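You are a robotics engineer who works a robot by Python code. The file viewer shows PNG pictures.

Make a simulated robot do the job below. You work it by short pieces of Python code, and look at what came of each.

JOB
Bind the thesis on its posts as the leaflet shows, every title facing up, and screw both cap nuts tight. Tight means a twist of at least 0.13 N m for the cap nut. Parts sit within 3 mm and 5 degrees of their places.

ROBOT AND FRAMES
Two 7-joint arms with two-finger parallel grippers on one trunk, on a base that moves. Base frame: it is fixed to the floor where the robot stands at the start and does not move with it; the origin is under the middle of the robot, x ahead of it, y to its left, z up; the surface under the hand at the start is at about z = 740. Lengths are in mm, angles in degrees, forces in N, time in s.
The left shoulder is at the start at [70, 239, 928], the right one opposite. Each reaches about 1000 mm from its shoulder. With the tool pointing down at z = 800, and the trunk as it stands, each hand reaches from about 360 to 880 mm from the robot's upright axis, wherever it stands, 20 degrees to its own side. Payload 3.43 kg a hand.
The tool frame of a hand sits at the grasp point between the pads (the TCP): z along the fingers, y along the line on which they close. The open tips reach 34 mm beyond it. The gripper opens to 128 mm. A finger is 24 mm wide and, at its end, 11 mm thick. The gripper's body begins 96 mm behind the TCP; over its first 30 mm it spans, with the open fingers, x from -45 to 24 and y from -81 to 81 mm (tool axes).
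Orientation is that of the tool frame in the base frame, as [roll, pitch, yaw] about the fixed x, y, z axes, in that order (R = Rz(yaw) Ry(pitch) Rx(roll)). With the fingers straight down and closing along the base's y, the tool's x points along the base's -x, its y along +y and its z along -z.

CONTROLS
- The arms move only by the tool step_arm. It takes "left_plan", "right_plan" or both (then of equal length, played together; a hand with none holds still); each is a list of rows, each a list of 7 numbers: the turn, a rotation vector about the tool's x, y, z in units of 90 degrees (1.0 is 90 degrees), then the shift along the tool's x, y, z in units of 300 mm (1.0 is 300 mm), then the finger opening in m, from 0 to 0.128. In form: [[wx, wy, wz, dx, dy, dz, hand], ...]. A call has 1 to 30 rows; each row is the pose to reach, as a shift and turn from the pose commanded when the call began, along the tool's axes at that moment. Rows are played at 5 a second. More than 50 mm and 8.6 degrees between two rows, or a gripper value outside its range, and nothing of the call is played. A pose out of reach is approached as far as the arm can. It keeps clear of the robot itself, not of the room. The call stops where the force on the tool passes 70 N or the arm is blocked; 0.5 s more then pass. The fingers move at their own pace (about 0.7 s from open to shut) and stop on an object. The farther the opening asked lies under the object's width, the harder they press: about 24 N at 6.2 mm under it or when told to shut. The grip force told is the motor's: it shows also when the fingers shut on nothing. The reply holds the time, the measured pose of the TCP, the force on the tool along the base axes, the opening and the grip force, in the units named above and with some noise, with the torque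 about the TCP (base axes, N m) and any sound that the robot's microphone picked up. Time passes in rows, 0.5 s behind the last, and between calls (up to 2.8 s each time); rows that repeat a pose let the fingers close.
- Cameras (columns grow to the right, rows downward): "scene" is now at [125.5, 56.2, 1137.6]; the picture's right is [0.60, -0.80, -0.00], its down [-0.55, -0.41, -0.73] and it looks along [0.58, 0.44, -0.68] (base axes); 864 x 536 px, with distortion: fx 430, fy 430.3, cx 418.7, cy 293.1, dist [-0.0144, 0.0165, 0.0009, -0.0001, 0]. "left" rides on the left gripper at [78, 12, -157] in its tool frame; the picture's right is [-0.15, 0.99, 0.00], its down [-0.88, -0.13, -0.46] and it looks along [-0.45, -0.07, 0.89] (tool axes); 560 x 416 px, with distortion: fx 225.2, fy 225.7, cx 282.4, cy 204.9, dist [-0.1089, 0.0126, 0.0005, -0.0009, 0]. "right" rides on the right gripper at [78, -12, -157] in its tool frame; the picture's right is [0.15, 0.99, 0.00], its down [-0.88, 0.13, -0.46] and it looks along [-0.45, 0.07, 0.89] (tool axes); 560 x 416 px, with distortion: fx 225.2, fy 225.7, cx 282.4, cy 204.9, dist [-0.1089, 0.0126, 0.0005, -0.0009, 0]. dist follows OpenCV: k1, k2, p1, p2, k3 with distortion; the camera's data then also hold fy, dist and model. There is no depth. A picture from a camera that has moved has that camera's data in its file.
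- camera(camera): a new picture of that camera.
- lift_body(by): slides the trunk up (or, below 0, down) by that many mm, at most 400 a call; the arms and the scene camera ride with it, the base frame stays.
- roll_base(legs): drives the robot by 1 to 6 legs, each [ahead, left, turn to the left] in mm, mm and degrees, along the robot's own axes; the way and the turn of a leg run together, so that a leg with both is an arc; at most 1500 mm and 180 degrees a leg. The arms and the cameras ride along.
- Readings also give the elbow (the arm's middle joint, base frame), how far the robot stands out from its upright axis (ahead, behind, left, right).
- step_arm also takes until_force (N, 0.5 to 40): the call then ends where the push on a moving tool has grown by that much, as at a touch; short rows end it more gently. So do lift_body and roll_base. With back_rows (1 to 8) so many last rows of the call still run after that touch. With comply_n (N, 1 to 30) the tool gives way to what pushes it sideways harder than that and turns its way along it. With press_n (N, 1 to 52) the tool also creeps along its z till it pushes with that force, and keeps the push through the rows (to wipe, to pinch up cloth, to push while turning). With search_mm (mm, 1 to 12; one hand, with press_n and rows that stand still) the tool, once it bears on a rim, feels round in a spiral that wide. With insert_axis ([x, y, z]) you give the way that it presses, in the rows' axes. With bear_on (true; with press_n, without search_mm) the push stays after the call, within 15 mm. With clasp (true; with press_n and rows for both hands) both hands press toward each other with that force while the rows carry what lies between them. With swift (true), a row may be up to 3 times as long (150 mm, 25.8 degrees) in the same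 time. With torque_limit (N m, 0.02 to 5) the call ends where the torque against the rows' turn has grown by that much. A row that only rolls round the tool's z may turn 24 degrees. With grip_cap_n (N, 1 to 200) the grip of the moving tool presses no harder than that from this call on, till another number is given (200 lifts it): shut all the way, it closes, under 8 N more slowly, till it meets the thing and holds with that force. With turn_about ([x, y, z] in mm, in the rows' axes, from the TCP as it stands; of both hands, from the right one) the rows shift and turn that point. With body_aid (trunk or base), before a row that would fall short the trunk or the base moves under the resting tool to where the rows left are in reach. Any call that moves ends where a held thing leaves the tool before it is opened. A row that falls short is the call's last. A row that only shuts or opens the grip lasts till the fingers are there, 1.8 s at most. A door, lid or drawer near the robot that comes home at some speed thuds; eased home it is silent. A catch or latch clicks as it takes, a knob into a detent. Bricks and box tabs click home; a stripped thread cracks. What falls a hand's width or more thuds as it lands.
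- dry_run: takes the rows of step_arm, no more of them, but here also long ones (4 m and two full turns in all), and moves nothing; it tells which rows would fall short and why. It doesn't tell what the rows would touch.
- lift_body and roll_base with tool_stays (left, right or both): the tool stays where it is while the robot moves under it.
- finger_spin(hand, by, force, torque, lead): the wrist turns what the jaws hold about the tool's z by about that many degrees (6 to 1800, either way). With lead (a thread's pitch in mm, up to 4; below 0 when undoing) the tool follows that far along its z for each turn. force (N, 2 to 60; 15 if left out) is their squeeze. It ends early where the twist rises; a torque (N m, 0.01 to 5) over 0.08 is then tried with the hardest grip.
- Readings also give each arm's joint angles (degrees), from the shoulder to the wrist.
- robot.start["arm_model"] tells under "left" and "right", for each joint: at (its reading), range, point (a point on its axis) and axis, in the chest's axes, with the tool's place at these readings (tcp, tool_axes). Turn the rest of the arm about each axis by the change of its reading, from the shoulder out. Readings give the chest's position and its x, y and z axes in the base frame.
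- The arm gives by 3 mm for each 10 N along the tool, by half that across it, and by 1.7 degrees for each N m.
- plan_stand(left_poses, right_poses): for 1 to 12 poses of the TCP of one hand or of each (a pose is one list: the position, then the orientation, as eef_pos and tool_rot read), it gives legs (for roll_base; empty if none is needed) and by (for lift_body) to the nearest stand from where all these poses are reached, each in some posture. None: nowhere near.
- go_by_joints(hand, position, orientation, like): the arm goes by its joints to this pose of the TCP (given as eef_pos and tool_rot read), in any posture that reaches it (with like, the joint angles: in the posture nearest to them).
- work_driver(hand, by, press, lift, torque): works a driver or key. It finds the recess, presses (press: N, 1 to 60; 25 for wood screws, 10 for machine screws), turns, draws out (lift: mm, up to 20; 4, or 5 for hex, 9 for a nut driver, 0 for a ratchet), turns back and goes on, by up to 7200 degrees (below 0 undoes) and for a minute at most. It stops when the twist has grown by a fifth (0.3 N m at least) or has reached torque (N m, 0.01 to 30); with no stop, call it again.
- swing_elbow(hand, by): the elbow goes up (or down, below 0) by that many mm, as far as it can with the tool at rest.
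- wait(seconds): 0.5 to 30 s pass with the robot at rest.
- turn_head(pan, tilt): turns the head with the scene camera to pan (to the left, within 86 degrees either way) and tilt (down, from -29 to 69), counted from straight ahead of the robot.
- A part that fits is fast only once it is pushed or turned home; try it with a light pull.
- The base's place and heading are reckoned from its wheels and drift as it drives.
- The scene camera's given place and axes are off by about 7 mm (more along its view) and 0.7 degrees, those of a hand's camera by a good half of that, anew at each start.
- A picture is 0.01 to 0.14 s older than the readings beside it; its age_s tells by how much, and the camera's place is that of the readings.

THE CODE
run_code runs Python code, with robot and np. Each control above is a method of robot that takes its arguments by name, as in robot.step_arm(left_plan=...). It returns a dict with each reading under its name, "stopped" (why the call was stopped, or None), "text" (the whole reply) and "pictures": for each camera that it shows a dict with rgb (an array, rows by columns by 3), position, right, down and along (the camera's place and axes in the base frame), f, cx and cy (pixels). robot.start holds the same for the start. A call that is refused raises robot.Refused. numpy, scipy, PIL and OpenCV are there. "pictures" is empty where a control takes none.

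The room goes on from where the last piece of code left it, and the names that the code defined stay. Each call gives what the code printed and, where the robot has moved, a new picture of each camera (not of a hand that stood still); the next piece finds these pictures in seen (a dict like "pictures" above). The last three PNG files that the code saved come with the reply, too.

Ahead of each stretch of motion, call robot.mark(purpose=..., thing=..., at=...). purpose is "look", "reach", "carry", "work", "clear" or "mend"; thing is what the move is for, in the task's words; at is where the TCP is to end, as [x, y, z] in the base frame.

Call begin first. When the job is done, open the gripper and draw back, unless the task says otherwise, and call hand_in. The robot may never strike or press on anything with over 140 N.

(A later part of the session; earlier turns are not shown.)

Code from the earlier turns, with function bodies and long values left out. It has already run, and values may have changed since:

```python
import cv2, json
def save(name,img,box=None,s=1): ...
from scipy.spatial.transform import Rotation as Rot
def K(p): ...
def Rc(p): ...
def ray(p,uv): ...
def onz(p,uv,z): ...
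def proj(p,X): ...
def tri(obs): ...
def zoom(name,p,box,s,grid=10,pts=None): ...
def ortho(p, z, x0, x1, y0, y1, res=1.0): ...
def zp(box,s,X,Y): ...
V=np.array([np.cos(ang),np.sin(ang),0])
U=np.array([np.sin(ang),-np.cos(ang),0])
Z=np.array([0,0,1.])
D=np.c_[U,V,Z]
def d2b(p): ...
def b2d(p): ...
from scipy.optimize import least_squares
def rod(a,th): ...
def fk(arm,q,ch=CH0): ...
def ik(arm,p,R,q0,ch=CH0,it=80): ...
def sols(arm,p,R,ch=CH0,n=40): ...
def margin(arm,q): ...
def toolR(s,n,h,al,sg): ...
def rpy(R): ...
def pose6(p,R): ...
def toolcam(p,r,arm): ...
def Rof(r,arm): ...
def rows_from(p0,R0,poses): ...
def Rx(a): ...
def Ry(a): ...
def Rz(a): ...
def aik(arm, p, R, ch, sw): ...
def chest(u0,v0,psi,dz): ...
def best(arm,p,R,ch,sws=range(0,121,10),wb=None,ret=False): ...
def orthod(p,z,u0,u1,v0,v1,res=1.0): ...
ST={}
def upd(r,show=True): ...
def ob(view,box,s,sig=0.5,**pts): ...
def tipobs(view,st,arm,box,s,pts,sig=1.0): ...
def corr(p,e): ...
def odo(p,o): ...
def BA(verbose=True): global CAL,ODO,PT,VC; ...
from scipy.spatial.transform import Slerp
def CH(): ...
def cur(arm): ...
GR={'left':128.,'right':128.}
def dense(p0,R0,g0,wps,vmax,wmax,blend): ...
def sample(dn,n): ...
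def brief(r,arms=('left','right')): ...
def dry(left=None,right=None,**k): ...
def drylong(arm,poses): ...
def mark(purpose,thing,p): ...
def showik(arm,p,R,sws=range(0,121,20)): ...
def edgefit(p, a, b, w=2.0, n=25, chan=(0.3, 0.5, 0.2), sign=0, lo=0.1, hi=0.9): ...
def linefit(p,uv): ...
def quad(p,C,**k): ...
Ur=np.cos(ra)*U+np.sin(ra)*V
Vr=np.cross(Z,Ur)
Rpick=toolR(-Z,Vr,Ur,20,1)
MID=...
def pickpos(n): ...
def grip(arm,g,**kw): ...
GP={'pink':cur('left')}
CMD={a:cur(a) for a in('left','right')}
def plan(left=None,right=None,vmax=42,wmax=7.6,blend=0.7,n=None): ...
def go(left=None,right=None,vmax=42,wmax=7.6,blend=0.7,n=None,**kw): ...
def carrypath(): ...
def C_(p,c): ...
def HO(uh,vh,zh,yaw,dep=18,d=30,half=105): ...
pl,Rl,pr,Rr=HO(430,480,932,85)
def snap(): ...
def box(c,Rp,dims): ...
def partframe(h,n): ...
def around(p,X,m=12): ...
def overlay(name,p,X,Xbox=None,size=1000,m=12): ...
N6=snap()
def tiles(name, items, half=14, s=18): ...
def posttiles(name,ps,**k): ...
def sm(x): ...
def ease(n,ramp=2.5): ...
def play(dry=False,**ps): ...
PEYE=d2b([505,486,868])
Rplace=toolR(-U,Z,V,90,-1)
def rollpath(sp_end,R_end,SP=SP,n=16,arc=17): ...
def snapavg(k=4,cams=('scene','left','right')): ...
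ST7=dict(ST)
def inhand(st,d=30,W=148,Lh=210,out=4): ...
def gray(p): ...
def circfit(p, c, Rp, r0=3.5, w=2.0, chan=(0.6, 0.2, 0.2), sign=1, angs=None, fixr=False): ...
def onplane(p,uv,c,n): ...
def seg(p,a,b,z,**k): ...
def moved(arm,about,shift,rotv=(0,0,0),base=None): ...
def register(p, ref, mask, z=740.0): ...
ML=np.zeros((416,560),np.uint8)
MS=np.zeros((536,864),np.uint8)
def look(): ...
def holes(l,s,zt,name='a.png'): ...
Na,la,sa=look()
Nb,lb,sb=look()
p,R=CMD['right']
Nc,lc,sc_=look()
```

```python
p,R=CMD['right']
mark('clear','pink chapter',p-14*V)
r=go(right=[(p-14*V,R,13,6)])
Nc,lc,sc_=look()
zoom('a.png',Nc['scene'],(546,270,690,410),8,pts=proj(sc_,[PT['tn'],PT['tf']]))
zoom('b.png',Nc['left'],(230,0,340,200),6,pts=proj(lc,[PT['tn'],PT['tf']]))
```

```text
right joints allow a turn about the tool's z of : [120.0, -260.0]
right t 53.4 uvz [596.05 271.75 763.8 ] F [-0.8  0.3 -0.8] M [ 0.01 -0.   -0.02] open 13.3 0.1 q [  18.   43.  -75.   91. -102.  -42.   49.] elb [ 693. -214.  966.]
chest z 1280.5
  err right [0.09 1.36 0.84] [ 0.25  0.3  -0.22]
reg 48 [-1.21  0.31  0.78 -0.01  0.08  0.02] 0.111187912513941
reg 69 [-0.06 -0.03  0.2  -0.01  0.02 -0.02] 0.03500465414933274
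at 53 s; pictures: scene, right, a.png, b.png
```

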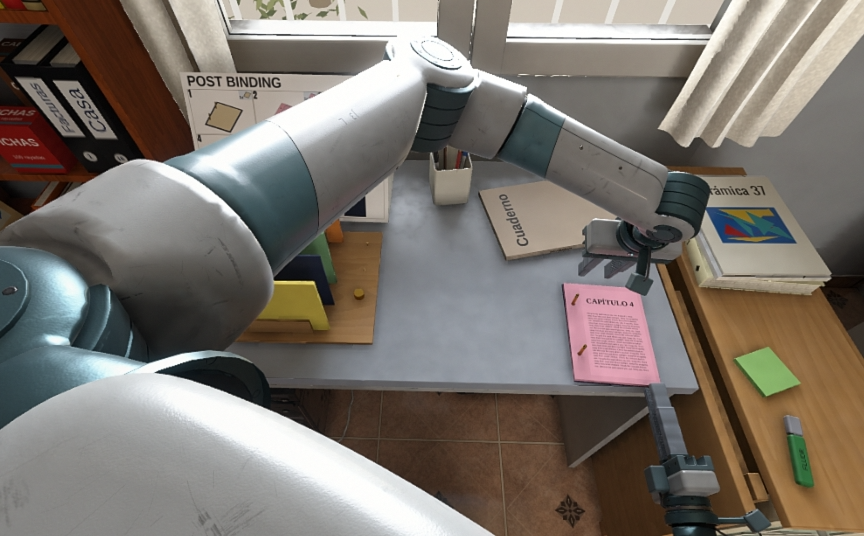

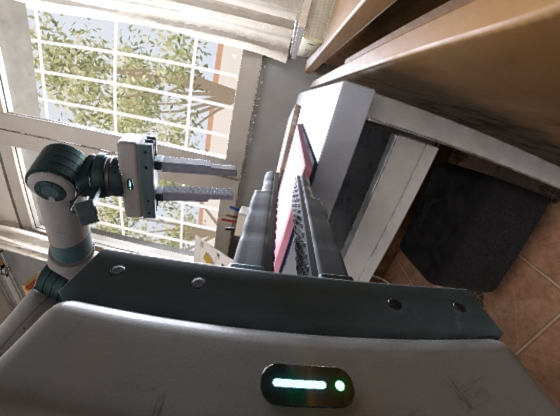

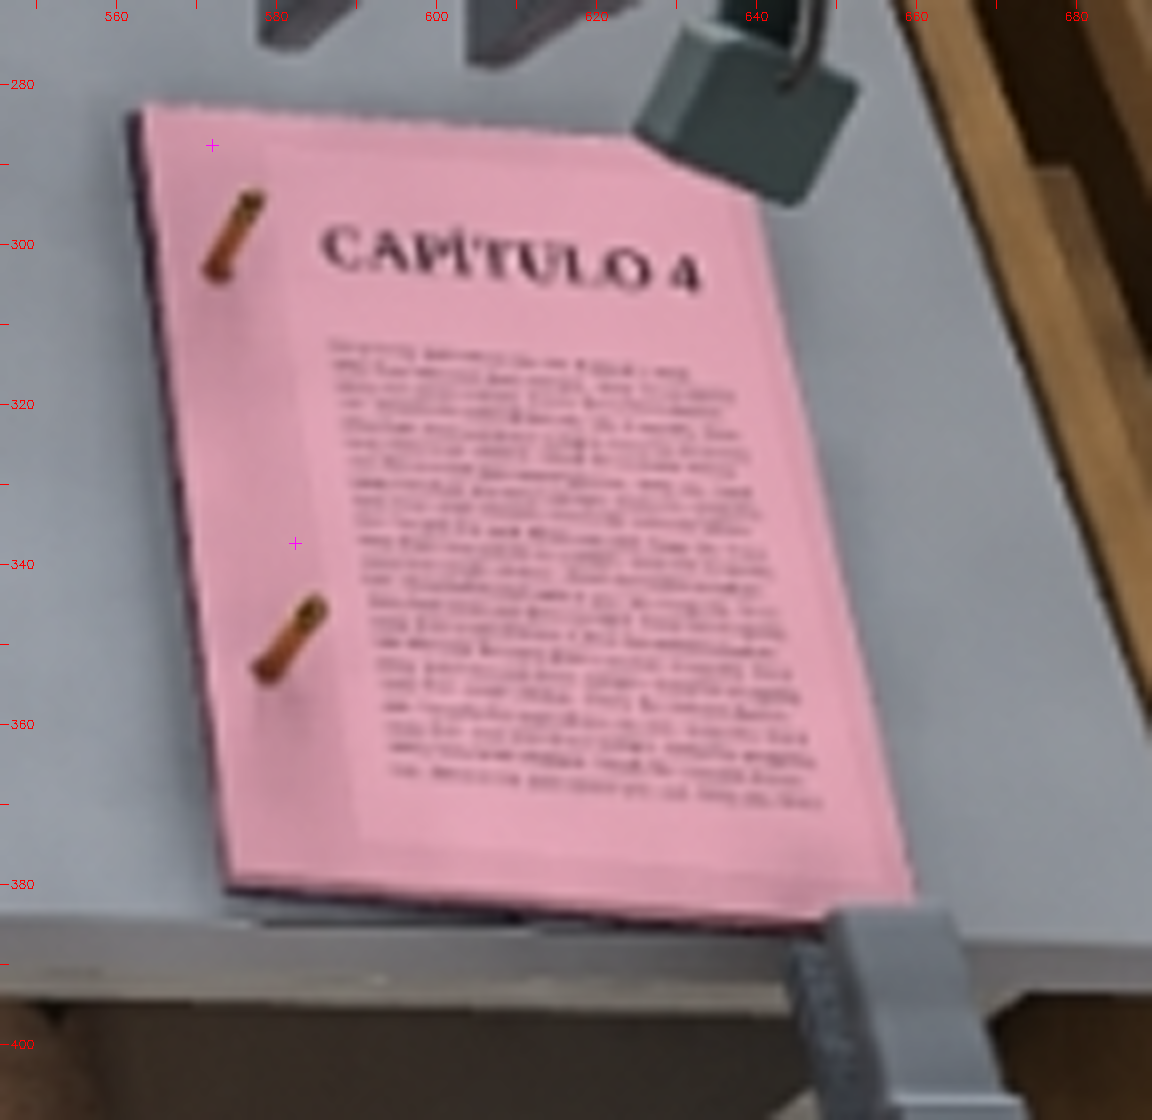

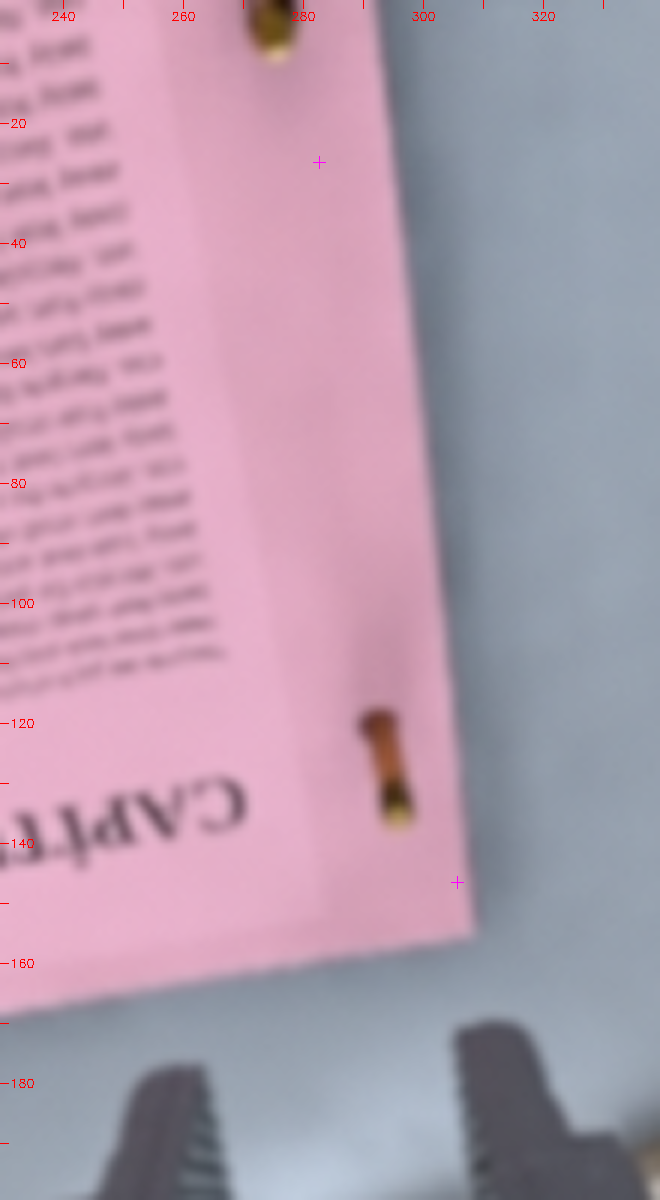

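```python
ZT=784.85
TN=onz(lc,zp((230,0),6,274,26),ZT)[0]; TF=onz(lc,zp((230,0),6,398,814),ZT)[0]
print(b2d(TN),b2d(TF),np.linalg.norm(TF-TN), b2d(onz(sc_,[zp((546,270),8,316,604),zp((546,270),8,255,197)],ZT)))
def pickpos(n): return MID[n]-3*Ur-18*Z
def fetch(n,thing):
    global pl,Rl,pr,Rr
    pk=pickpos(n); pL,RL=CMD['left']; pR,RR=CMD['right']
    mid_=Slerp([0,1],Rot.from_matrix([RL,Rpick]))(0.62).as_matrix(); pm=pL+(pk-pL)*0.62; pm[2]=975
    L=[(pm,mid_,44),(pk+95*Z,Rpick,44),(pk+55*Z,Rpick,44,22),(pk,Rpick,44,24)]
    R=[(pr-60*Rr[:,2],Rr,40)]
    pls,ps=plan(left=L,right=R); t=robot.dry_run(**pls)['text']; print(len(ps['left']),t)
    if 'every row' not in t: return
    mark('reach',thing,pk)
    return go(left=L,right=R)
pl,Rl,pr,Rr=HO(430,480,932,85)
r=fetch('yellow','yellow chapter')
```

```text
[483.15 371.37 784.85] [488.91 480.44 784.85] 109.230289938018 [[483.18 371.36 784.85]
 [488.92 480.91 784.85]]
22 every row is in reach
left joints allow a turn about the tool's z of : [130.0, -210.0]
right joints allow a turn about the tool's z of : [360.0, -110.0]
left t 59.2 uvz [-95.22 413.99 880.3 ] F [-0.2 -0.2 -0.5] M [0.02 0.   0.01] open 44.6 0.0 q [  95.  107. -126.  126.   83.  -50.  -41.] elb [-409.  215. 1253.]
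right t 59.2 uvz [412.52 312.17 902.6 ] F [-0.5 -0.4  0.1] M [ 0.    0.03 -0.01] open 40.3 0.0 q [ 20.  30. -79. 119. -64. -54. -92.] elb [ 640. -156.  920.]
chest z 1279.5
  err left [ 1.24  0.63 -1.97] [0.09 0.1  0.25]
  err right [-2.75  0.53  0.6 ] [ 0.26  0.14 -0.2 ]
at 59 s; pictures: scene, right, left
```

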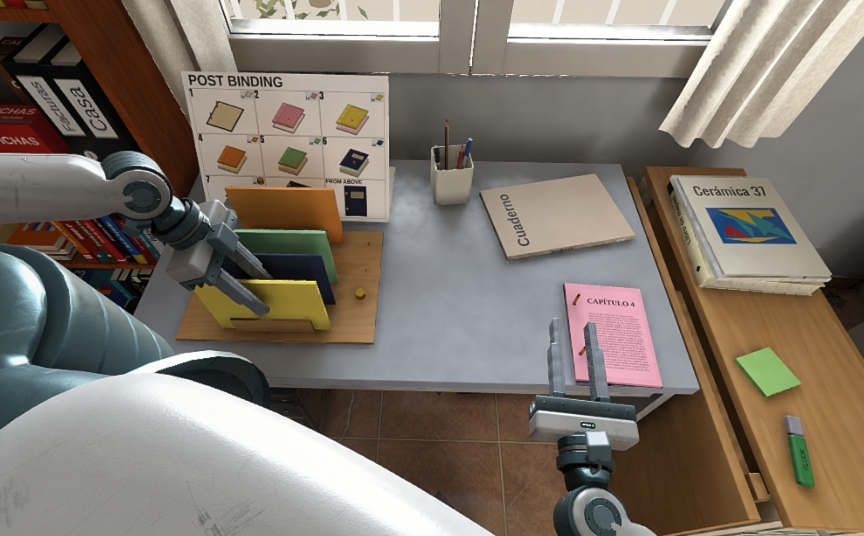

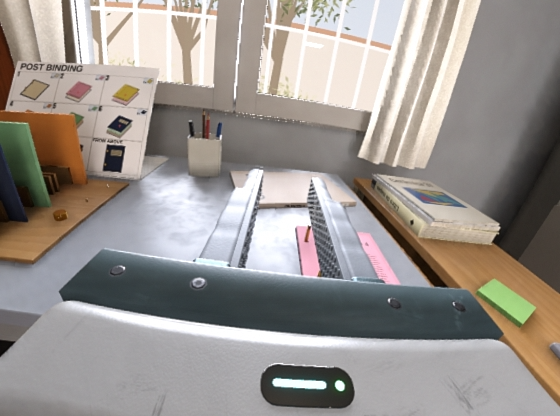

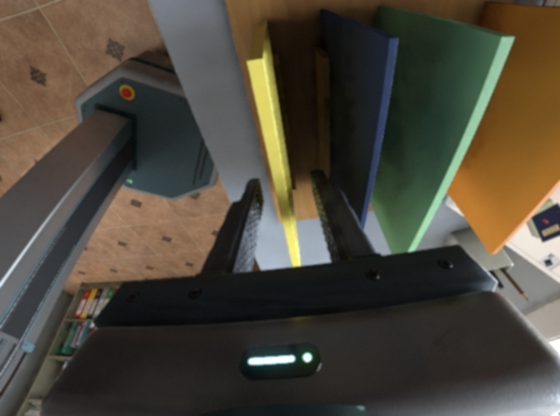

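```python
def carrypath():
    p,R=CMD['left']; d=b2d(p)
    w=[(p+60*Z,R,0,20),(p+62*Z+250*Ur,R,0,38)]
    if d[1]<500: w.append((d2b([290,482,932]),toolR(-Z,np.cross(Z,Rz(.7)@U),Rz(.7)@U,20,1),0,38))
    return w+[(pl,Rl,0,38)]
r=grip('left',0)
if 5<ST['left_opening']<9:
    mark('carry','yellow chapter',pl)
    r=go(left=carrypath(),wmax=7.2)
```

```text
left_mean force : [-0.26, -0.65, 0.43]
right_mean force : [0.04, -0.33, -0.12]
left joints allow a turn about the tool's z of : [130.0, -210.0]
left t 59.7 uvz [-95.39 413.72 880.1 ] F [ 0.3 -0.7  0.6] M [-0.1  -0.   -0.05] open 6.8 24.5 q [  95.  107. -126.  126.   83.  -50.  -42.] elb [-409.  215. 1253.]
right t 59.7 uvz [412.8  312.14 902.4 ] F [ 0.2  0.5 -0.4] M [ 0.03 -0.02  0.01] open 40.3 0.0 q [ 20.  30. -79. 119. -64. -54. -92.] elb [ 640. -156.  920.]
chest z 1279.5
left joints allow a turn about the tool's z of : [290.0, -90.0]
left t 65.4 uvz [429.22 476.37 911.6 ] F [ 0.1 -0.3 -1.2] M [ 0.01 -0.   -0.01] open 6.8 23.9 q [  82.   21. -102.  101.   61.  -84.  111.] elb [ 106.  492. 1217.]
chest z 1279.4
  err left [-0.52 -0.64 -2.4 ] [-0.11 -0.08 -0.33]
at 65 s; pictures: scene, right, left
```

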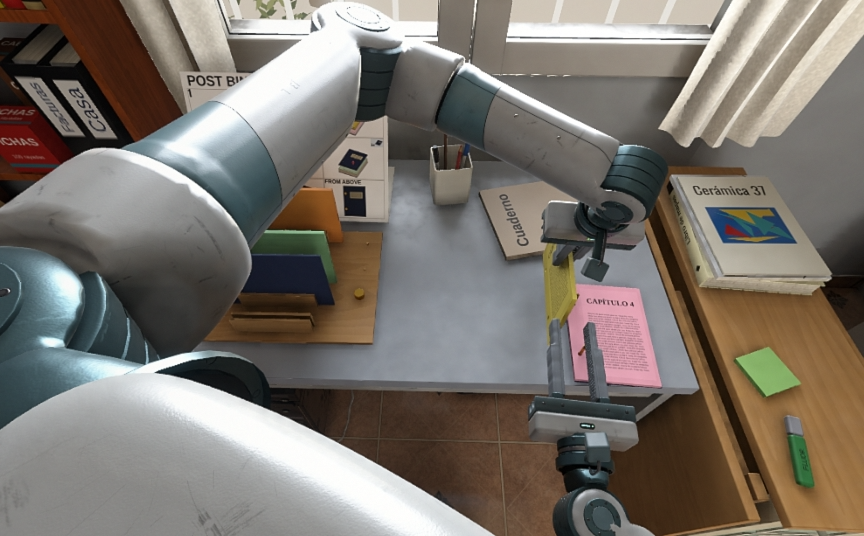

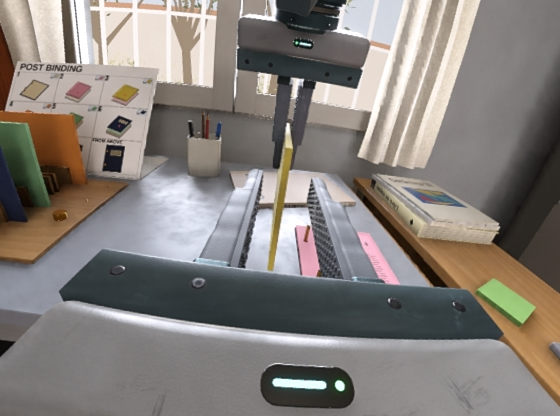

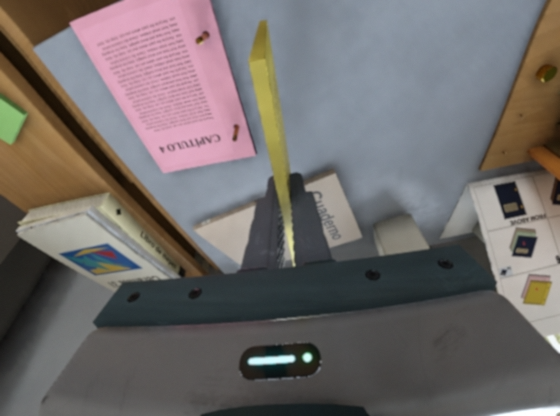

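```python
def handover(thing,tmin=5,tmax=9,dn=0.):
    mark('reach',thing,pr)
    r=go(right=[(pr+dn*np.cross(Z,Rr[:,2]),Rr,26,18)])
    if r['stopped']: return False
    r=grip('right',0)
    if not(tmin<ST['right_opening']<tmax and ST['right_finger_force']>15): return False
    global HOST; HOST=dict(ST)
    mark('clear',thing,pl+66*Z)
    r=grip('left',36)
    r=go(left=[(pl+66*Z,Rl,36,28)])
    return not r['stopped']
GP['yellow']=(d2b([-95.39,413.72,880.1]),Rpick)
ok=handover('yellow chapter',dn=-1.0); print(ok)
Nd=snap()
save('a.png',np.hstack([p['rgb'][110:240,255:325] for p in(N6['right'],Nd['right'])]),None,7)
def inhand_est(n):
    pg,Rg=GP[n]; Rp=partframe(Ur,Vr); hm=MID[n]-(138+(2 if n=='blue' else 0))*Z
    pL,RL=np.array(HOST['left_eef_pos']),Rof(HOST,'left'); pR,RR=np.array(HOST['right_eef_pos']),Rof(HOST,'right')
    return RR.T@(pL+RL@Rg.T@(hm-pg)-pR), RR.T@RL@Rg.T@Rp
HM,RP=inhand_est('yellow'); print(HM,RP,np.degrees(np.arctan2(RP[0,1],RP[2,1])))
print('pink was',Rof(ST7,'right').T@(d2b([495.67,440.2,796.5])-np.array(ST7['right_eef_pos'])))
```

```text
right joints allow a turn about the tool's z of : [310.0, -120.0]
right t 67.6 uvz [420.54 371.61 903.8 ] F [1.2 0.9 0.7] M [ 0.    0.   -0.02] open 25.9 0.1 q [ 24.  26. -77. 113. -60. -51. -92.] elb [ 631. -111.  919.]
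chest z 1279.4
  err right [-0.95  0.29  1.8 ] [ 0.32  0.24 -0.2 ]
left_mean force : [0.93, -0.57, -1.76]
right_mean force : [-0.97, 1.04, -0.29]
right joints allow a turn about the tool's z of : [310.0, -120.0]
left t 68.2 uvz [428.75 477.27 912.  ] F [ 3.  -0.8 -1.8] M [-0.07  0.04  0.15] open 6.9 24.0 q [  82.   21. -102.  101.   61.  -84.  111.] elb [ 105.  491. 1218.]
right t 68.2 uvz [418.77 373.02 904.6 ] F [-3.   0.7 -0.2] M [ 0.07 -0.07  0.1 ] open 6.5 23.6 q [ 24.  26. -77. 113. -60. -51. -92.] elb [ 629. -111.  919.]
chest z 1279.4
left_mean force : [0.42, -0.84, -0.52]
right_mean force : [-0.57, 0.73, -0.25]
left joints allow a turn about the tool's z of : [290.0, -90.0]
left t 69.0 uvz [426.8  476.99 911.4 ] F [0.6 0.6 0.3] M [-0.01 -0.02 -0.01] open 35.6 0.0 q [  82.   21. -102.  101.   61.  -84.  111.] elb [ 105.  491. 1218.]
right t 69.0 uvz [419.48 370.38 903.6 ] F [-0.9  0.5 -0.4] M [-0.16 -0.01  0.01] open 6.5 24.4 q [ 24.  26. -77. 113. -59. -51. -93.] elb [ 630. -109.  918.]
chest z 1279.4
left joints allow a turn about the tool's z of : [290.0, -80.0]
left t 70.4 uvz [428.12 478.05 978.8 ] F [ 0.4 -0.3  1.1] M [ 0.03 -0.02  0.04] open 35.6 0.0 q [ 88.  22. -99. 103.  66. -88. 110.] elb [ 102.  498. 1256.]
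chest z 1280.8
  err left [-1.62  1.04 -1.2 ] [-0.1   0.01 -0.  ]
True
[-111.01    1.48  105.64] [[ 1.   -0.01 -0.  ]
 [-0.    0.   -1.  ]
 [ 0.01  1.    0.  ]] -0.5166048691002192
pink was [-109.99   -1.07  106.83]
at 70 s; pictures: scene, right, left, a.png
```

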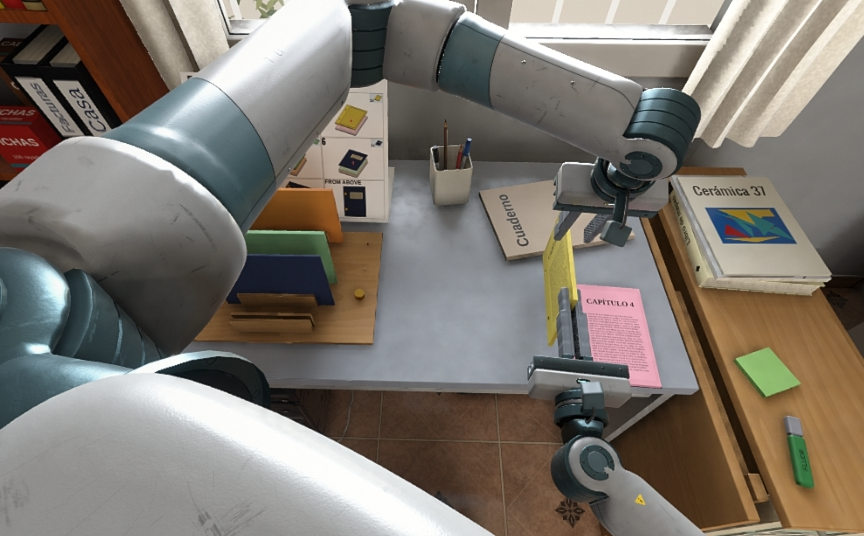

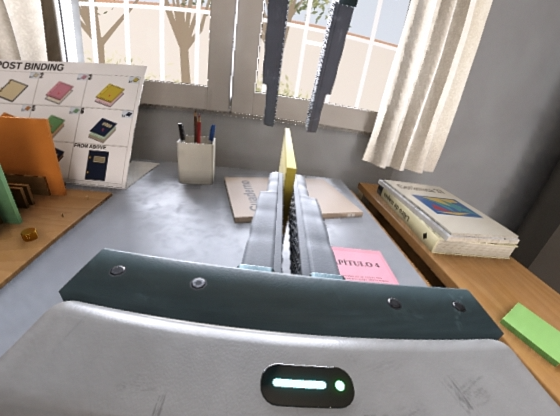

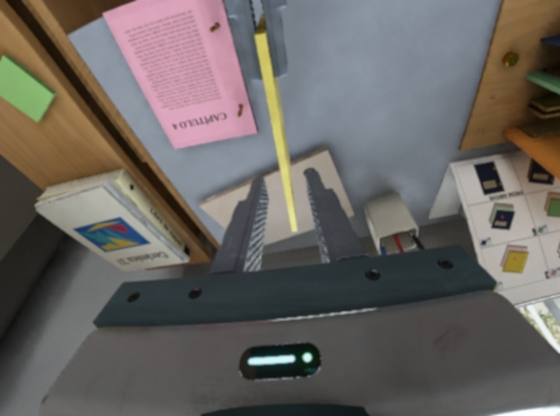

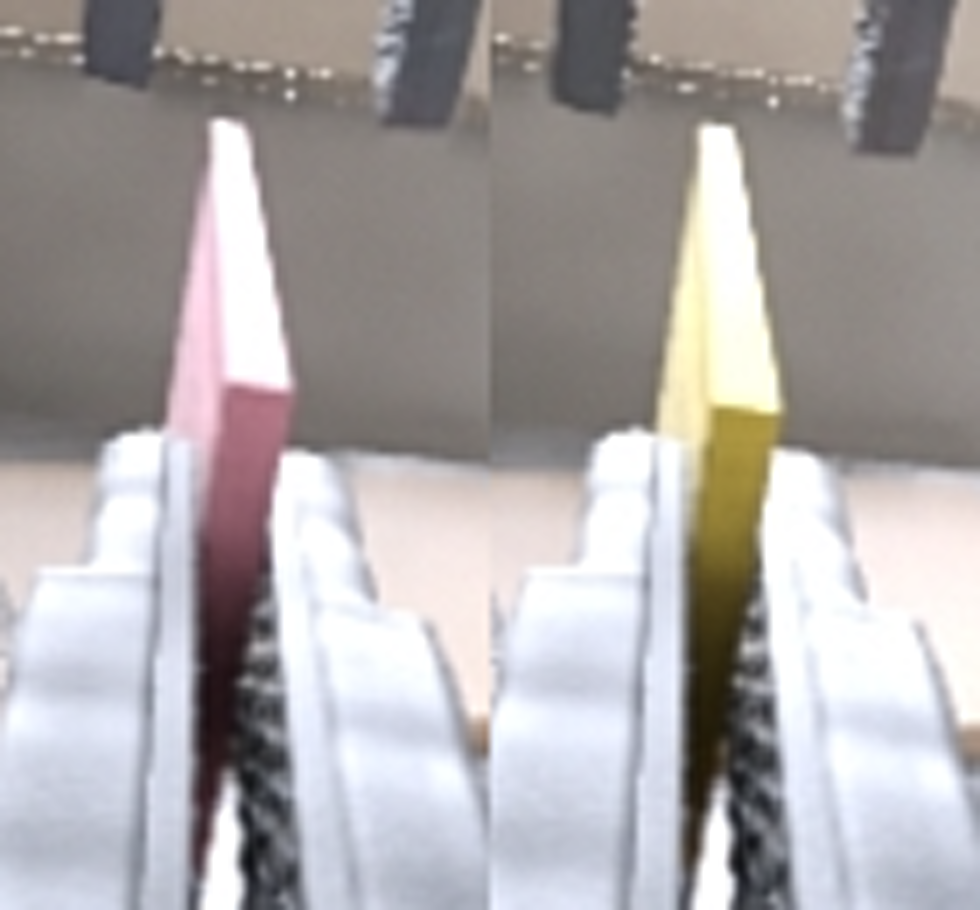

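```python
CAMEYE=PEYE+Rl@np.array([78,12,-157.])
def eyepose(dt):
    Q=Rot.from_rotvec(np.radians(dt)*U).as_matrix(); return CAMEYE+Q@(PEYE-CAMEYE),Q@Rl
def bookyaw(): d=b2d(TF-TN); return -np.degrees(np.arctan2(d[0],d[1]))
def hover(thing,HM,yaw_in,th=7,dt=0,gap=3.,tilt=0.,n=16):
    R_end=Rz(np.radians(bookyaw()-yaw_in+0.25))@rod(V,np.radians(-tilt))@Rplace
    tgt=(TN+TF)/2; tgt[2]=ZT+gap+th/2
    p_end=tgt-R_end@HM+0.5*U; SP=np.array([HM[0]-14,0,HM[2]])
    p0,R0=CMD['right']; s0=p0+R0@SP; s1=p_end+R_end@SP; sl=Slerp([0,1],Rot.from_matrix([R0,R_end])); pL,RL=CMD['left']
    pe,Re=eyepose(dt); sll=Slerp([0,1],Rot.from_matrix([RL,Re])); rr=[];ll=[];cl=[]
    for t in ease(n):
        t=min(t,1); R=sl(t).as_matrix(); s=s0+(s1-s0)*t; s[2]+=15*np.sin(np.pi*t**1.8)-8*np.sin(np.pi*min(t/.4,1))
        s+=U*16*np.sin(np.pi*t)
        rr.append((s-R@SP,R,0)); k=sm((t-.3)/.7); ll.append((pL+(pe-pL)*k,sll(k).as_matrix(),GR['left']))
        tips=np.array([ll[-1][0]+ll[-1][1]@np.array([x,y,34]) for x in(12,-12) for y in(-31,31)]); loc=(tips-rr[-1][0])@R
        cl.append(np.hypot(np.maximum(0,loc[:,0]-30),np.maximum(0,-loc[:,1]-3.5)).min())
    t=robot.dry_run(right_plan=rows_from(*CMD['right'],rr),left_plan=rows_from(*CMD['left'],ll))['text']; print(t,np.round(cl))
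    if 'every row' in t and min(cl)>9:
        mark('carry',thing,p_end); return play(right=rr,left=ll)
r=hover('yellow chapter',np.array([-111.3,-1,105.8]),0.8,dt=-4)
```

```text
every row is in reach [13. 16. 22. 41. 62. 78. 83. 80. 70. 56. 41. 28. 22. 23. 28. 30.]
left joints allow a turn about the tool's z of : [280.0, -120.0]
right joints allow a turn about the tool's z of : [130.0, -260.0]
right t 75.0 uvz [589.42 312.87 791.9 ] F [ 0.3 -0.4 -0.2] M [-0.19 -0.06 -0.01] open 6.5 23.8 q [  10.   37.  -56.   95. -100.  -28.   43.] elb [ 649. -227.  931.]
left t 75.0 uvz [506.28 476.6  857.9 ] F [0.8 0.6 0.1] M [ 0.02 -0.04 -0.01] open 35.6 0.1 q [  78.   11. -101.   81.   63.  -78.  104.] elb [ 175.  457. 1185.]
chest z 1280.4
  err right [-1.6  -0.51  1.55] [-0.11 -0.09 -0.13]
  err left [ 1.28 -0.66 -1.64] [ 0.18 -0.05  0.18]
at 75 s; pictures: scene, right, left
```

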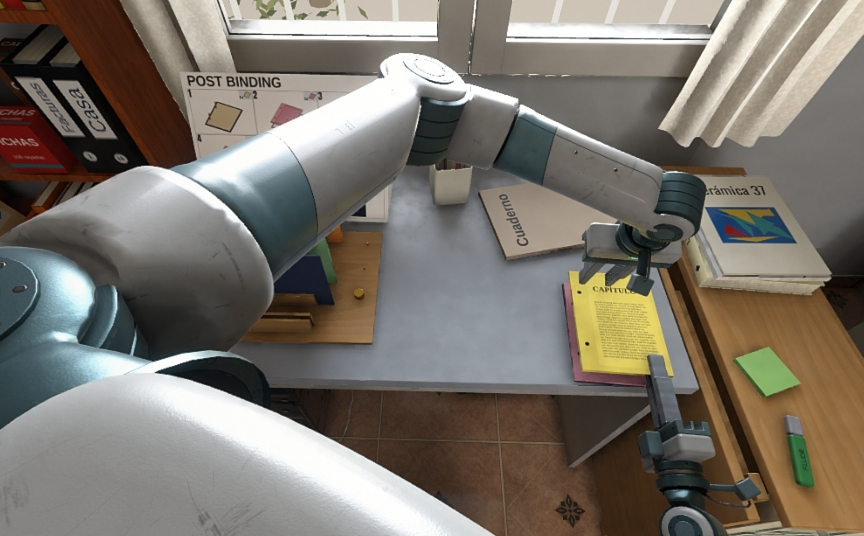

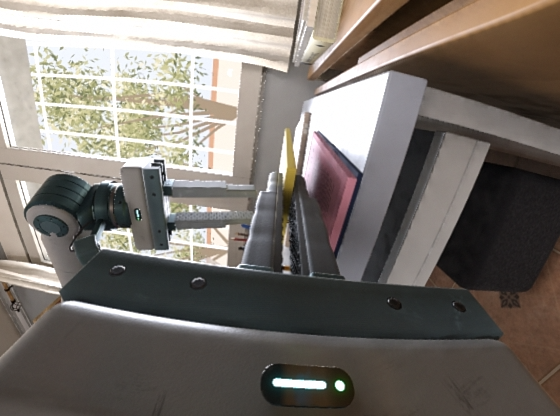

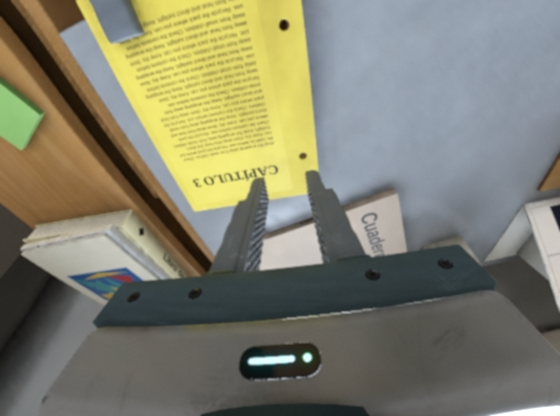

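```python
def register(p,ref,mask,z=742.,mask2=None,verbose=True):
    H,W=mask.shape; g1=cv2.cvtColor(p['rgb'],cv2.COLOR_RGB2GRAY); g0=cv2.cvtColor(ref['rgb'],cv2.COLOR_RGB2GRAY)
    gx,gy=np.meshgrid(np.arange(W),np.arange(H)); d=ray(p,np.c_[gx.ravel(),gy.ravel()])
    m=proj(ref,ref['position']+d*1000).reshape(H,W,2).astype(np.float32)
    w0=cv2.remap(g0,m[...,0],m[...,1],cv2.INTER_CUBIC); mk=cv2.erode(cv2.remap(mask,m[...,0],m[...,1],cv2.INTER_NEAREST)*(mask if mask2 is None else mask2),np.ones((9,9),np.uint8),borderValue=0)
    virt=dict(p); virt['position']=ref['position']
    def nrm(g):
        g=np.log(g.astype(np.float32)+15); return np.clip(128+160*(g-cv2.GaussianBlur(g,(0,0),4)),0,255).astype(np.uint8)
    f=cv2.goodFeaturesToTrack(w0,200,0.02,5,mask=mk)
    f1,st,er=cv2.calcOpticalFlowPyrLK(nrm(w0),nrm(g1),f,None,winSize=(13,13),maxLevel=1)
    ok=(st[:,0]==1)&(ray(virt,f[:,0])[:,2]<-.15)&(er[:,0]<12); X=onz(virt,f[ok,0],z); f1=f1[ok,0]
    s=least_squares(lambda x:np.r_[((proj(corr(p,x),X)-f1)/.15).ravel(),x/np.array([.8,.8,.8,.2,.2,.2])],np.zeros(6),loss='cauchy')
    if verbose: print('reg',len(X),s.x,round(np.median(abs(s.fun))*.15,2))
    return corr(p,s.x)
REF={'left':lc,'scene':sc_}
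def look():
    N=snapavg(3); l=register(C_(N['left'],'left'),REF['left'],ML); s=register(C_(N['scene'],'scene'),REF['scene'],MS)
    return N,l,s
def holes(l,s,zt,chan,name='a.png',edge=14.2,hchan=(.4,.4,.2),hsign=1):
    cs=[np.r_[T[:2],zt] for T in(TN,TF)]; hb=(TF-TN)/np.linalg.norm(TF-TN); Rb=partframe(hb,Z); fits=[]
    for c in cs:
        o=circfit(l,c,D,w=2.2,chan=hchan,sign=hsign); o=circfit(l,o[0],D,w=1.2,chan=hchan,sign=hsign,fixr=True); fits.append(o[0]); print('hole-post',b2d(o[0]-c)[:2],o[1:])
    tiles(name,[(p,proj(p,c)[0],proj(p,[T,c,f])) for p in(l,s) for T,c,f in zip((TN,TF),cs,fits)],half=12,s=22)
    m=(cs[0]+cs[1])/2; a=m-edge*Rb[:,0]
    e=edgefit(l,a-55*hb,a+65*hb,w=7,chan=chan,sign=1,lo=0,hi=1); P_=(onz(l,e[:,:2],zt)-a)@Rb; k=np.polyfit(P_[:,1],P_[:,0],1)
    print('spine: yaw err %.2f deg, offset %.2f mm'%(-np.degrees(k[0]),k[1]),len(e))
    return fits
def ztop(HM,th=7): p,R=cur('right'); return (p+R@HM)[2]+th/2
Ne,le,se=look(); zt=ztop(np.array([-111.3,-1,105.8])); print(zt)
fits=holes(le,se,zt,(.5,.5,-1))
```

```text
reg 35 [ 0.57 -1.38  0.84 -0.06  0.05 -0.01] 0.07
reg 62 [-0.03 -0.01  0.24 -0.02  0.03 -0.03] 0.03
796.021086446839
hole-post [-0.8  -1.56] (3.5, 0.08)
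hole-post [-0.78 -2.33] (3.5, 0.07)
spine: yaw err -0.05 deg, offset -0.44 mm 25
at 75 s; pictures: a.png
```

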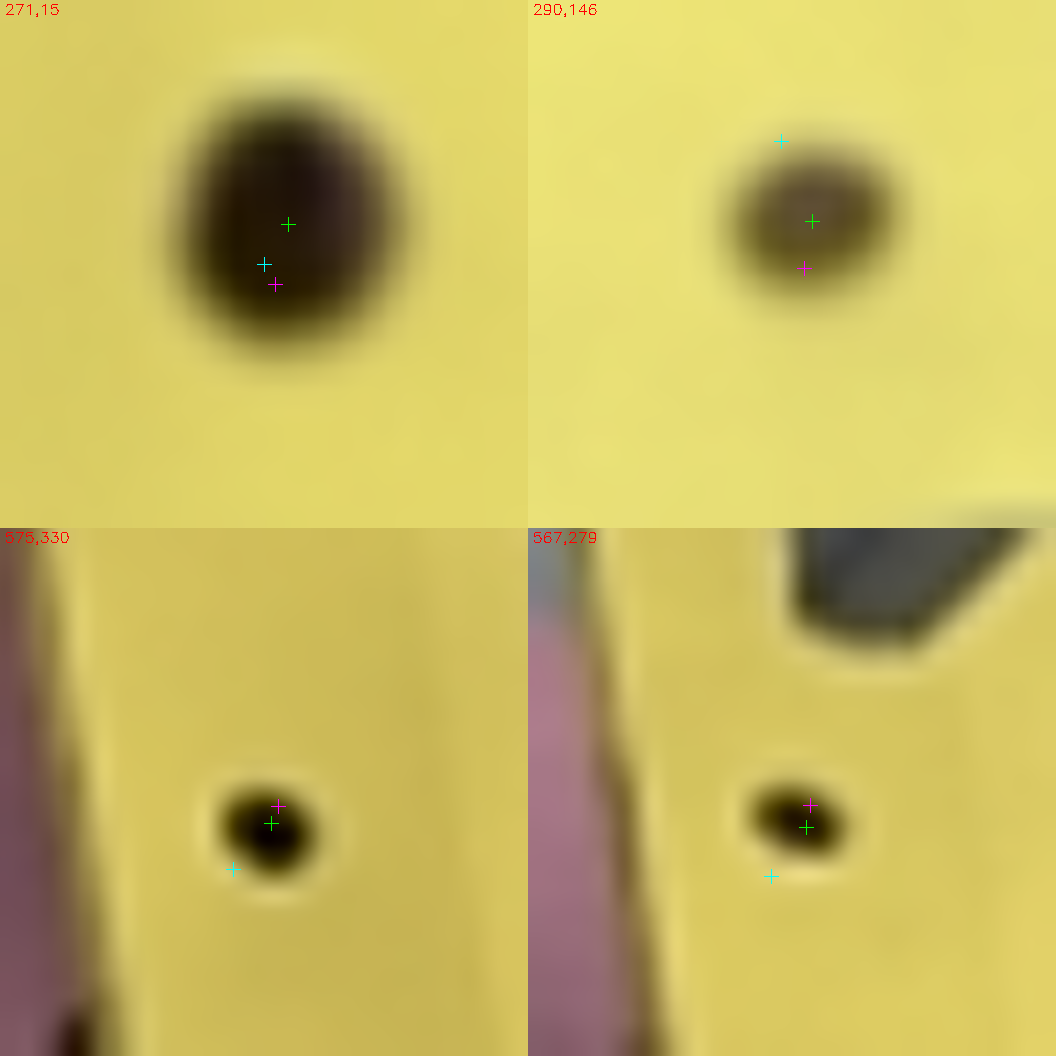

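```python
HM=np.array([-111.3,-1,105.8])
def hmid(): p,R=CMD['right']; return p+R@HM
def nudge(shift,rotv=(0,0,0),v=4,**k):
    p1,R1_=moved('right',hmid(),shift,rotv); return go(right=[(p1,R1_,0,v)],**k)
r=nudge((0.1,1.7,-3))
Ne,le,se=look(); zt=ztop(HM); print(zt)
fits=holes(le,se,zt,(.5,.5,-1))
```

```text
right joints allow a turn about the tool's z of : [120.0, -260.0]
right t 76.4 uvz [589.38 314.51 787.6 ] F [ 0.3 -0.9 -0.6] M [-0.2  -0.04 -0.02] open 6.5 24.0 q [  11.   36.  -57.   94. -101.  -28.   44.] elb [ 649. -223.  927.]
chest z 1280.4
  err right [-1.74 -0.57  0.25] [-0.11 -0.19 -0.13]
reg 34 [ 0.57 -1.24  0.87 -0.05  0.05 -0.02] 0.06
reg 62 [-0.08  0.    0.23 -0.01  0.03 -0.03] 0.03
791.5268282659399
hole-post [-0.58  0.74] (3.5, 0.03)
hole-post [-0.48  0.28] (3.5, 0.14)
spine: yaw err -0.03 deg, offset -0.38 mm 25
at 76 s; pictures: scene, right, a.png
```

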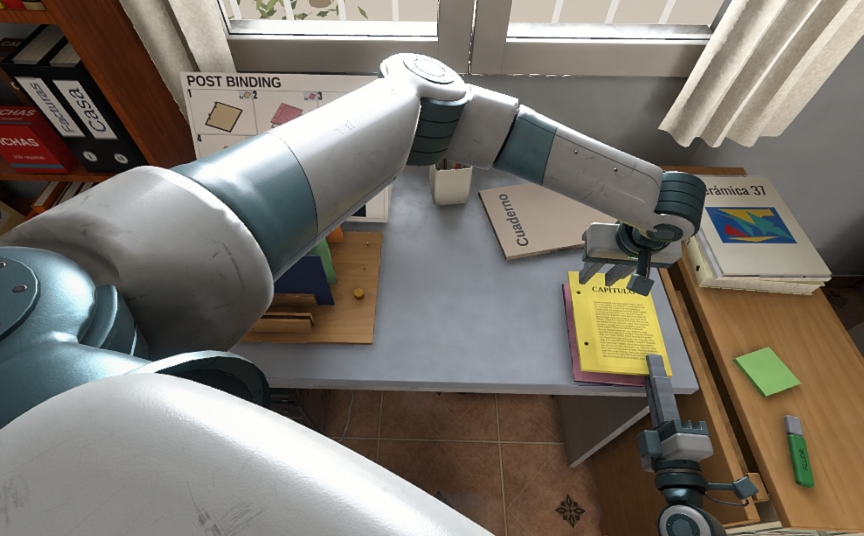

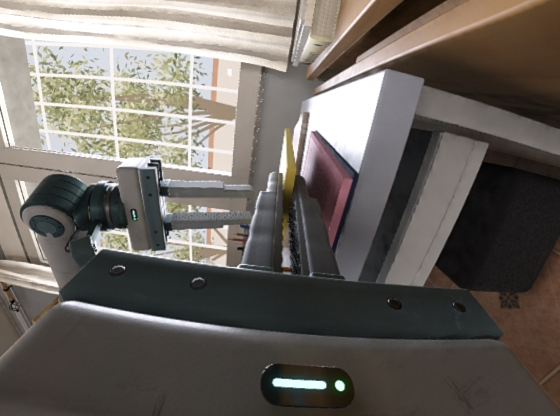

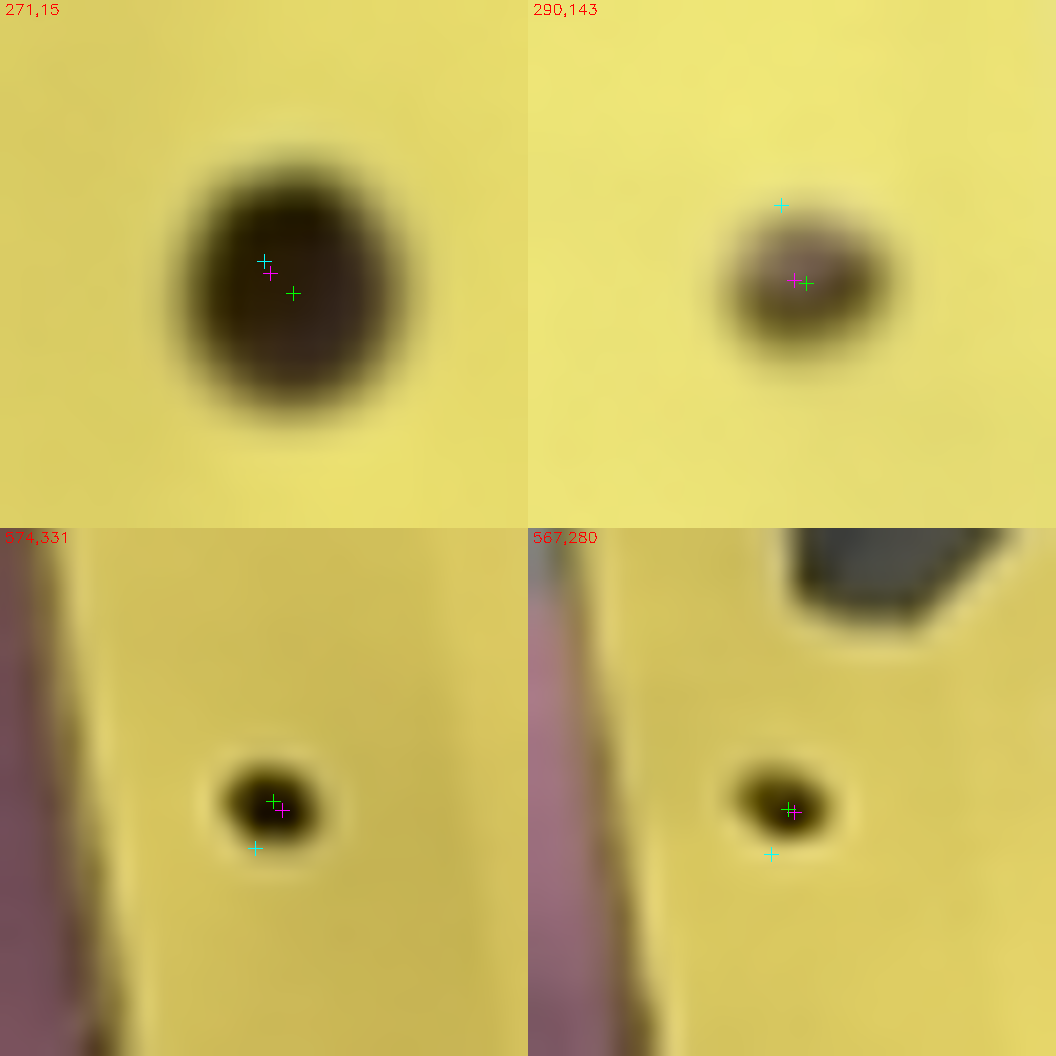

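```python
r=nudge((0.3,-0.6,-11),v=3,until_force=2.5)
Ne,le,se=look(); zt=ztop(HM); print(zt)
fits=holes(le,se,zt,(.5,.5,-1))
```

```text
right joints allow a turn about the tool's z of : [120.0, -260.0]
right t 78.3 uvz [590.38 315.18 776.1 ] F [-1.2 -0.3  0.1] M [-0.14 -0.08 -0.01] open 6.5 24.0 q [  11.   36.  -58.   92. -103.  -30.   47.] elb [ 646. -220.  930.]
chest z 1280.4
  err right [-1.04  0.71 -0.25] [-0.11 -0.19 -0.03]
reg 35 [ 0.5  -1.26  0.83 -0.05  0.06 -0.02] 0.07
reg 60 [-0.06  0.06  0.25 -0.01  0.03 -0.03] 0.03
780.0268282659399
hole-post [ 0.74 -0.2 ] (3.5, 0.4)
hole-post [0.37 0.16] (3.5, 0.19)
spine: yaw err -0.03 deg, offset 0.70 mm 25
at 78 s; pictures: scene, right, a.png
```

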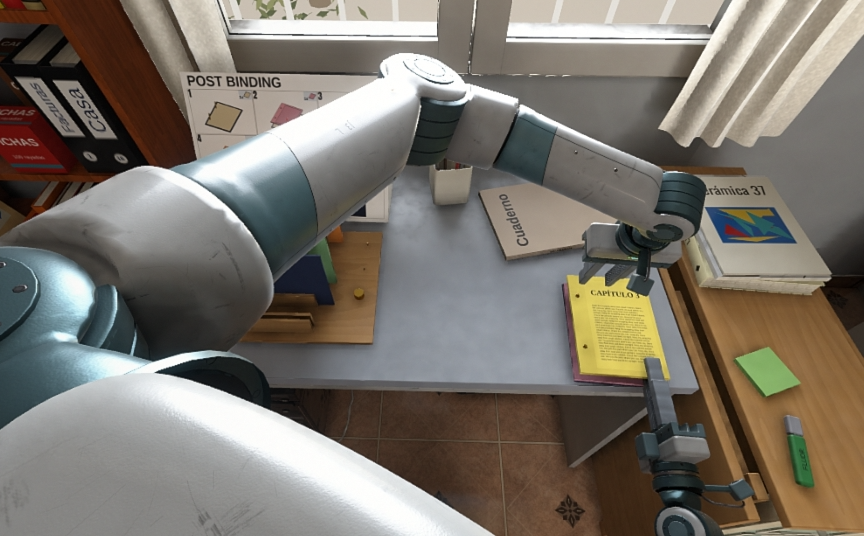

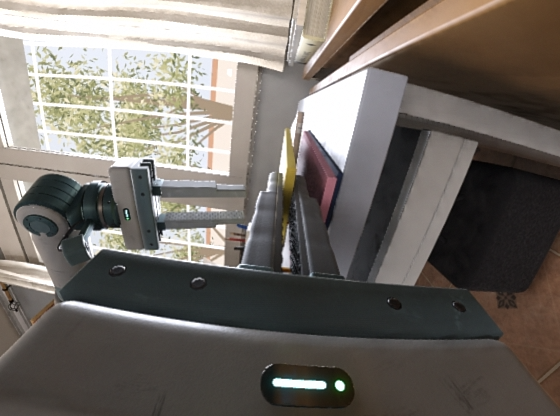

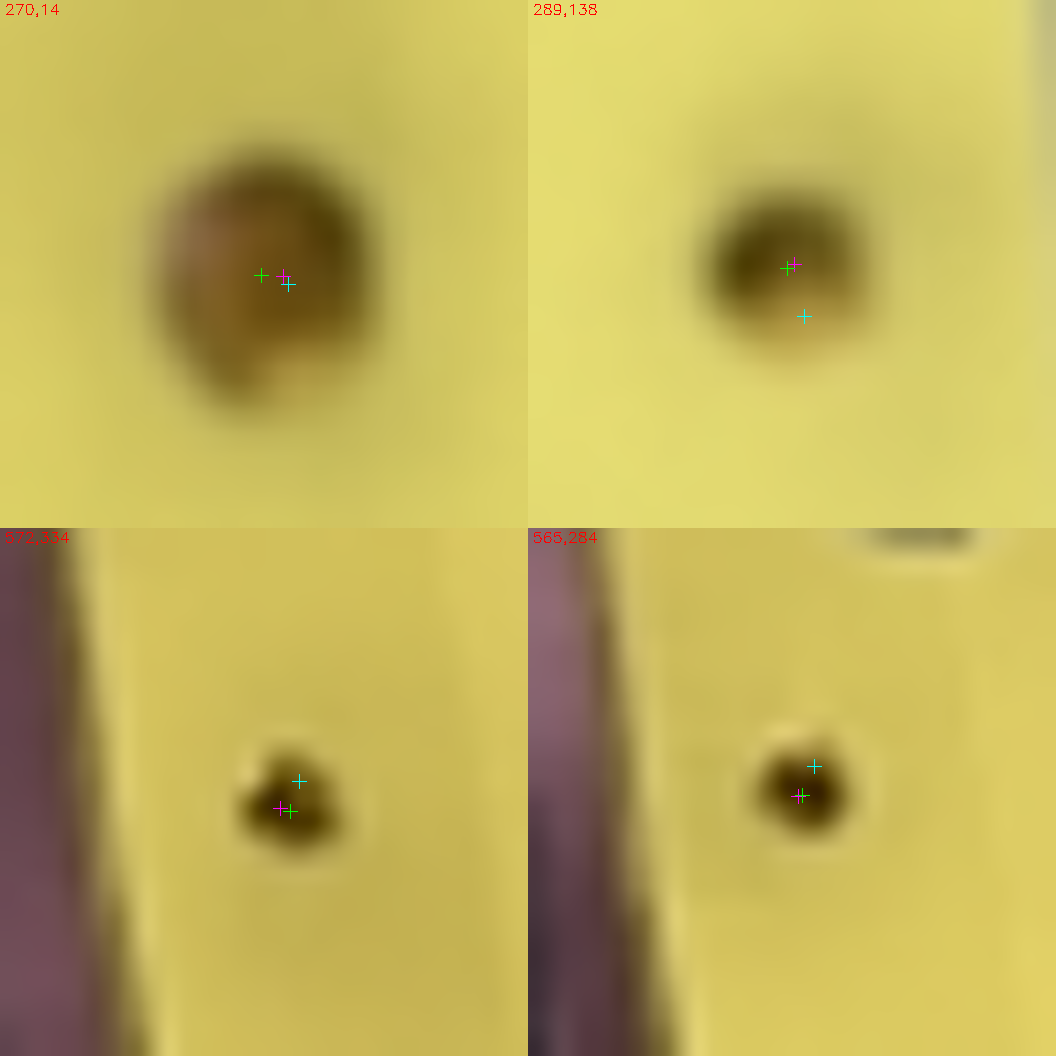

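```python
def comp(yaw,tilt): return b2d(np.degrees(Rot.from_matrix(rod(V,np.radians(-tilt))@Rz(np.radians(yaw))).as_rotvec()))
p1,R1_=moved('right',hmid(),(-6.0,16.5,-16.5),comp(3.4,5.5)); print(b2d(p1))
mark('carry','yellow chapter',p1)
r=go(right=[(p1,R1_,0,4)],wmax=2,until_force=6)
def release(thing,g=13,dist=46):
    p,R=CMD['right']; mark('clear',thing,p-dist*V)
    r=grip('right',g)
    return go(right=[(p-dist*V,R,g,8)])
if not r['stopped']: r=release('yellow chapter')
```

```text
[591.5  337.37 770.49]
right joints allow a turn about the tool's z of : [120.0, -260.0]
right t 81.4 uvz [590.71 338.55 770.4 ] F [-0.1 -1.2  0.6] M [ 0.01  0.13 -0.05] open 6.5 24.0 q [  16.   35.  -62.   87. -109.  -30.   51.] elb [ 658. -189.  932.]
chest z 1280.4
  err right [-0.78  1.18 -0.09] [ 0.09  0.4  -0.22]
left_mean force : [-0.08, -0.01, -0.17]
right_mean force : [-0.57, -0.22, -0.49]
right joints allow a turn about the tool's z of : [120.0, -260.0]
left t 82.2 uvz [506.37 476.81 857.9 ] F [ 0.4  0.5 -0.6] M [ 0.01 -0.01  0.01] open 35.6 0.0 q [  78.   11. -101.   81.   63.  -78.  104.] elb [ 175.  457. 1185.]
right t 82.2 uvz [589.21 339.14 769.1 ] F [ 0.5  0.2 -0.5] M [ 0.01  0.01 -0.01] open 13.7 0.1 q [  16.   35.  -62.   86. -109.  -30.   51.] elb [ 659. -185.  932.]
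chest z 1280.4
right joints allow a turn about the tool's z of : [120.0, -260.0]
right t 84.4 uvz [589.09 291.57 770.2 ] F [0.4 0.6 0.2] M [-0.05  0.01 -0.02] open 13.7 0.7 q [  12.   39.  -63.   91. -110.  -32.   51.] elb [ 667. -228.  943.]
chest z 1280.4
  err right [-2.4   0.2  -0.29] [ 0.38  0.3  -0.09]
at 84 s; pictures: scene, right
```

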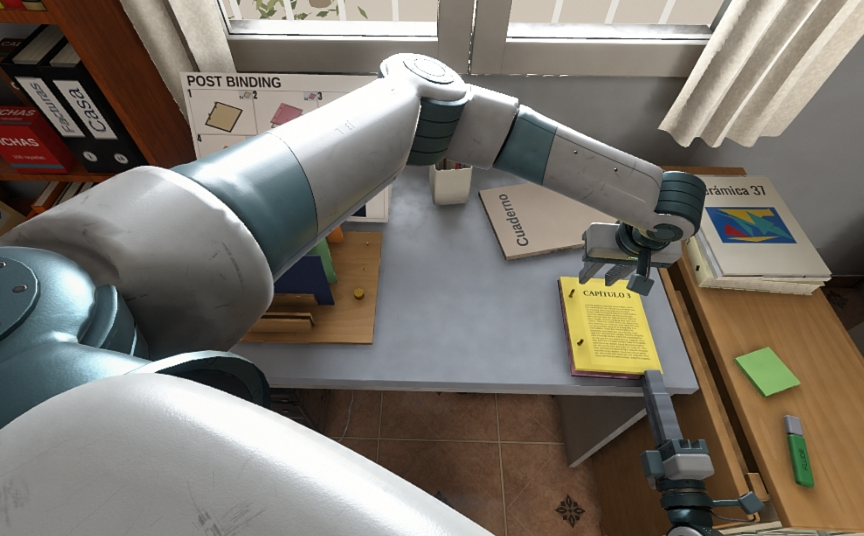

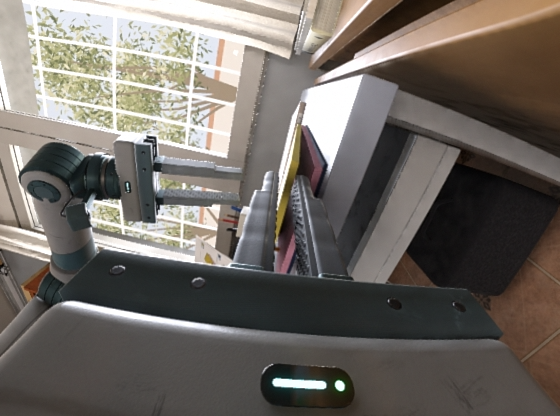

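```python
Nf,lf,sf=look()
tiles('a.png',[(q,proj(q,PT[t])[0],proj(q,[PT[t]])) for q in(lf,sf) for t in('tn','tf')],half=14,s=18)
zoom('b.png',Nf['right'],(240,100,370,290),5)
```

```text
reg 34 [ 0.52 -1.29  0.77 -0.06  0.06 -0.01] 0.06
reg 60 [-0.04 -0.    0.33 -0.02  0.03 -0.02] 0.04
at 84 s; pictures: a.png, b.png
```

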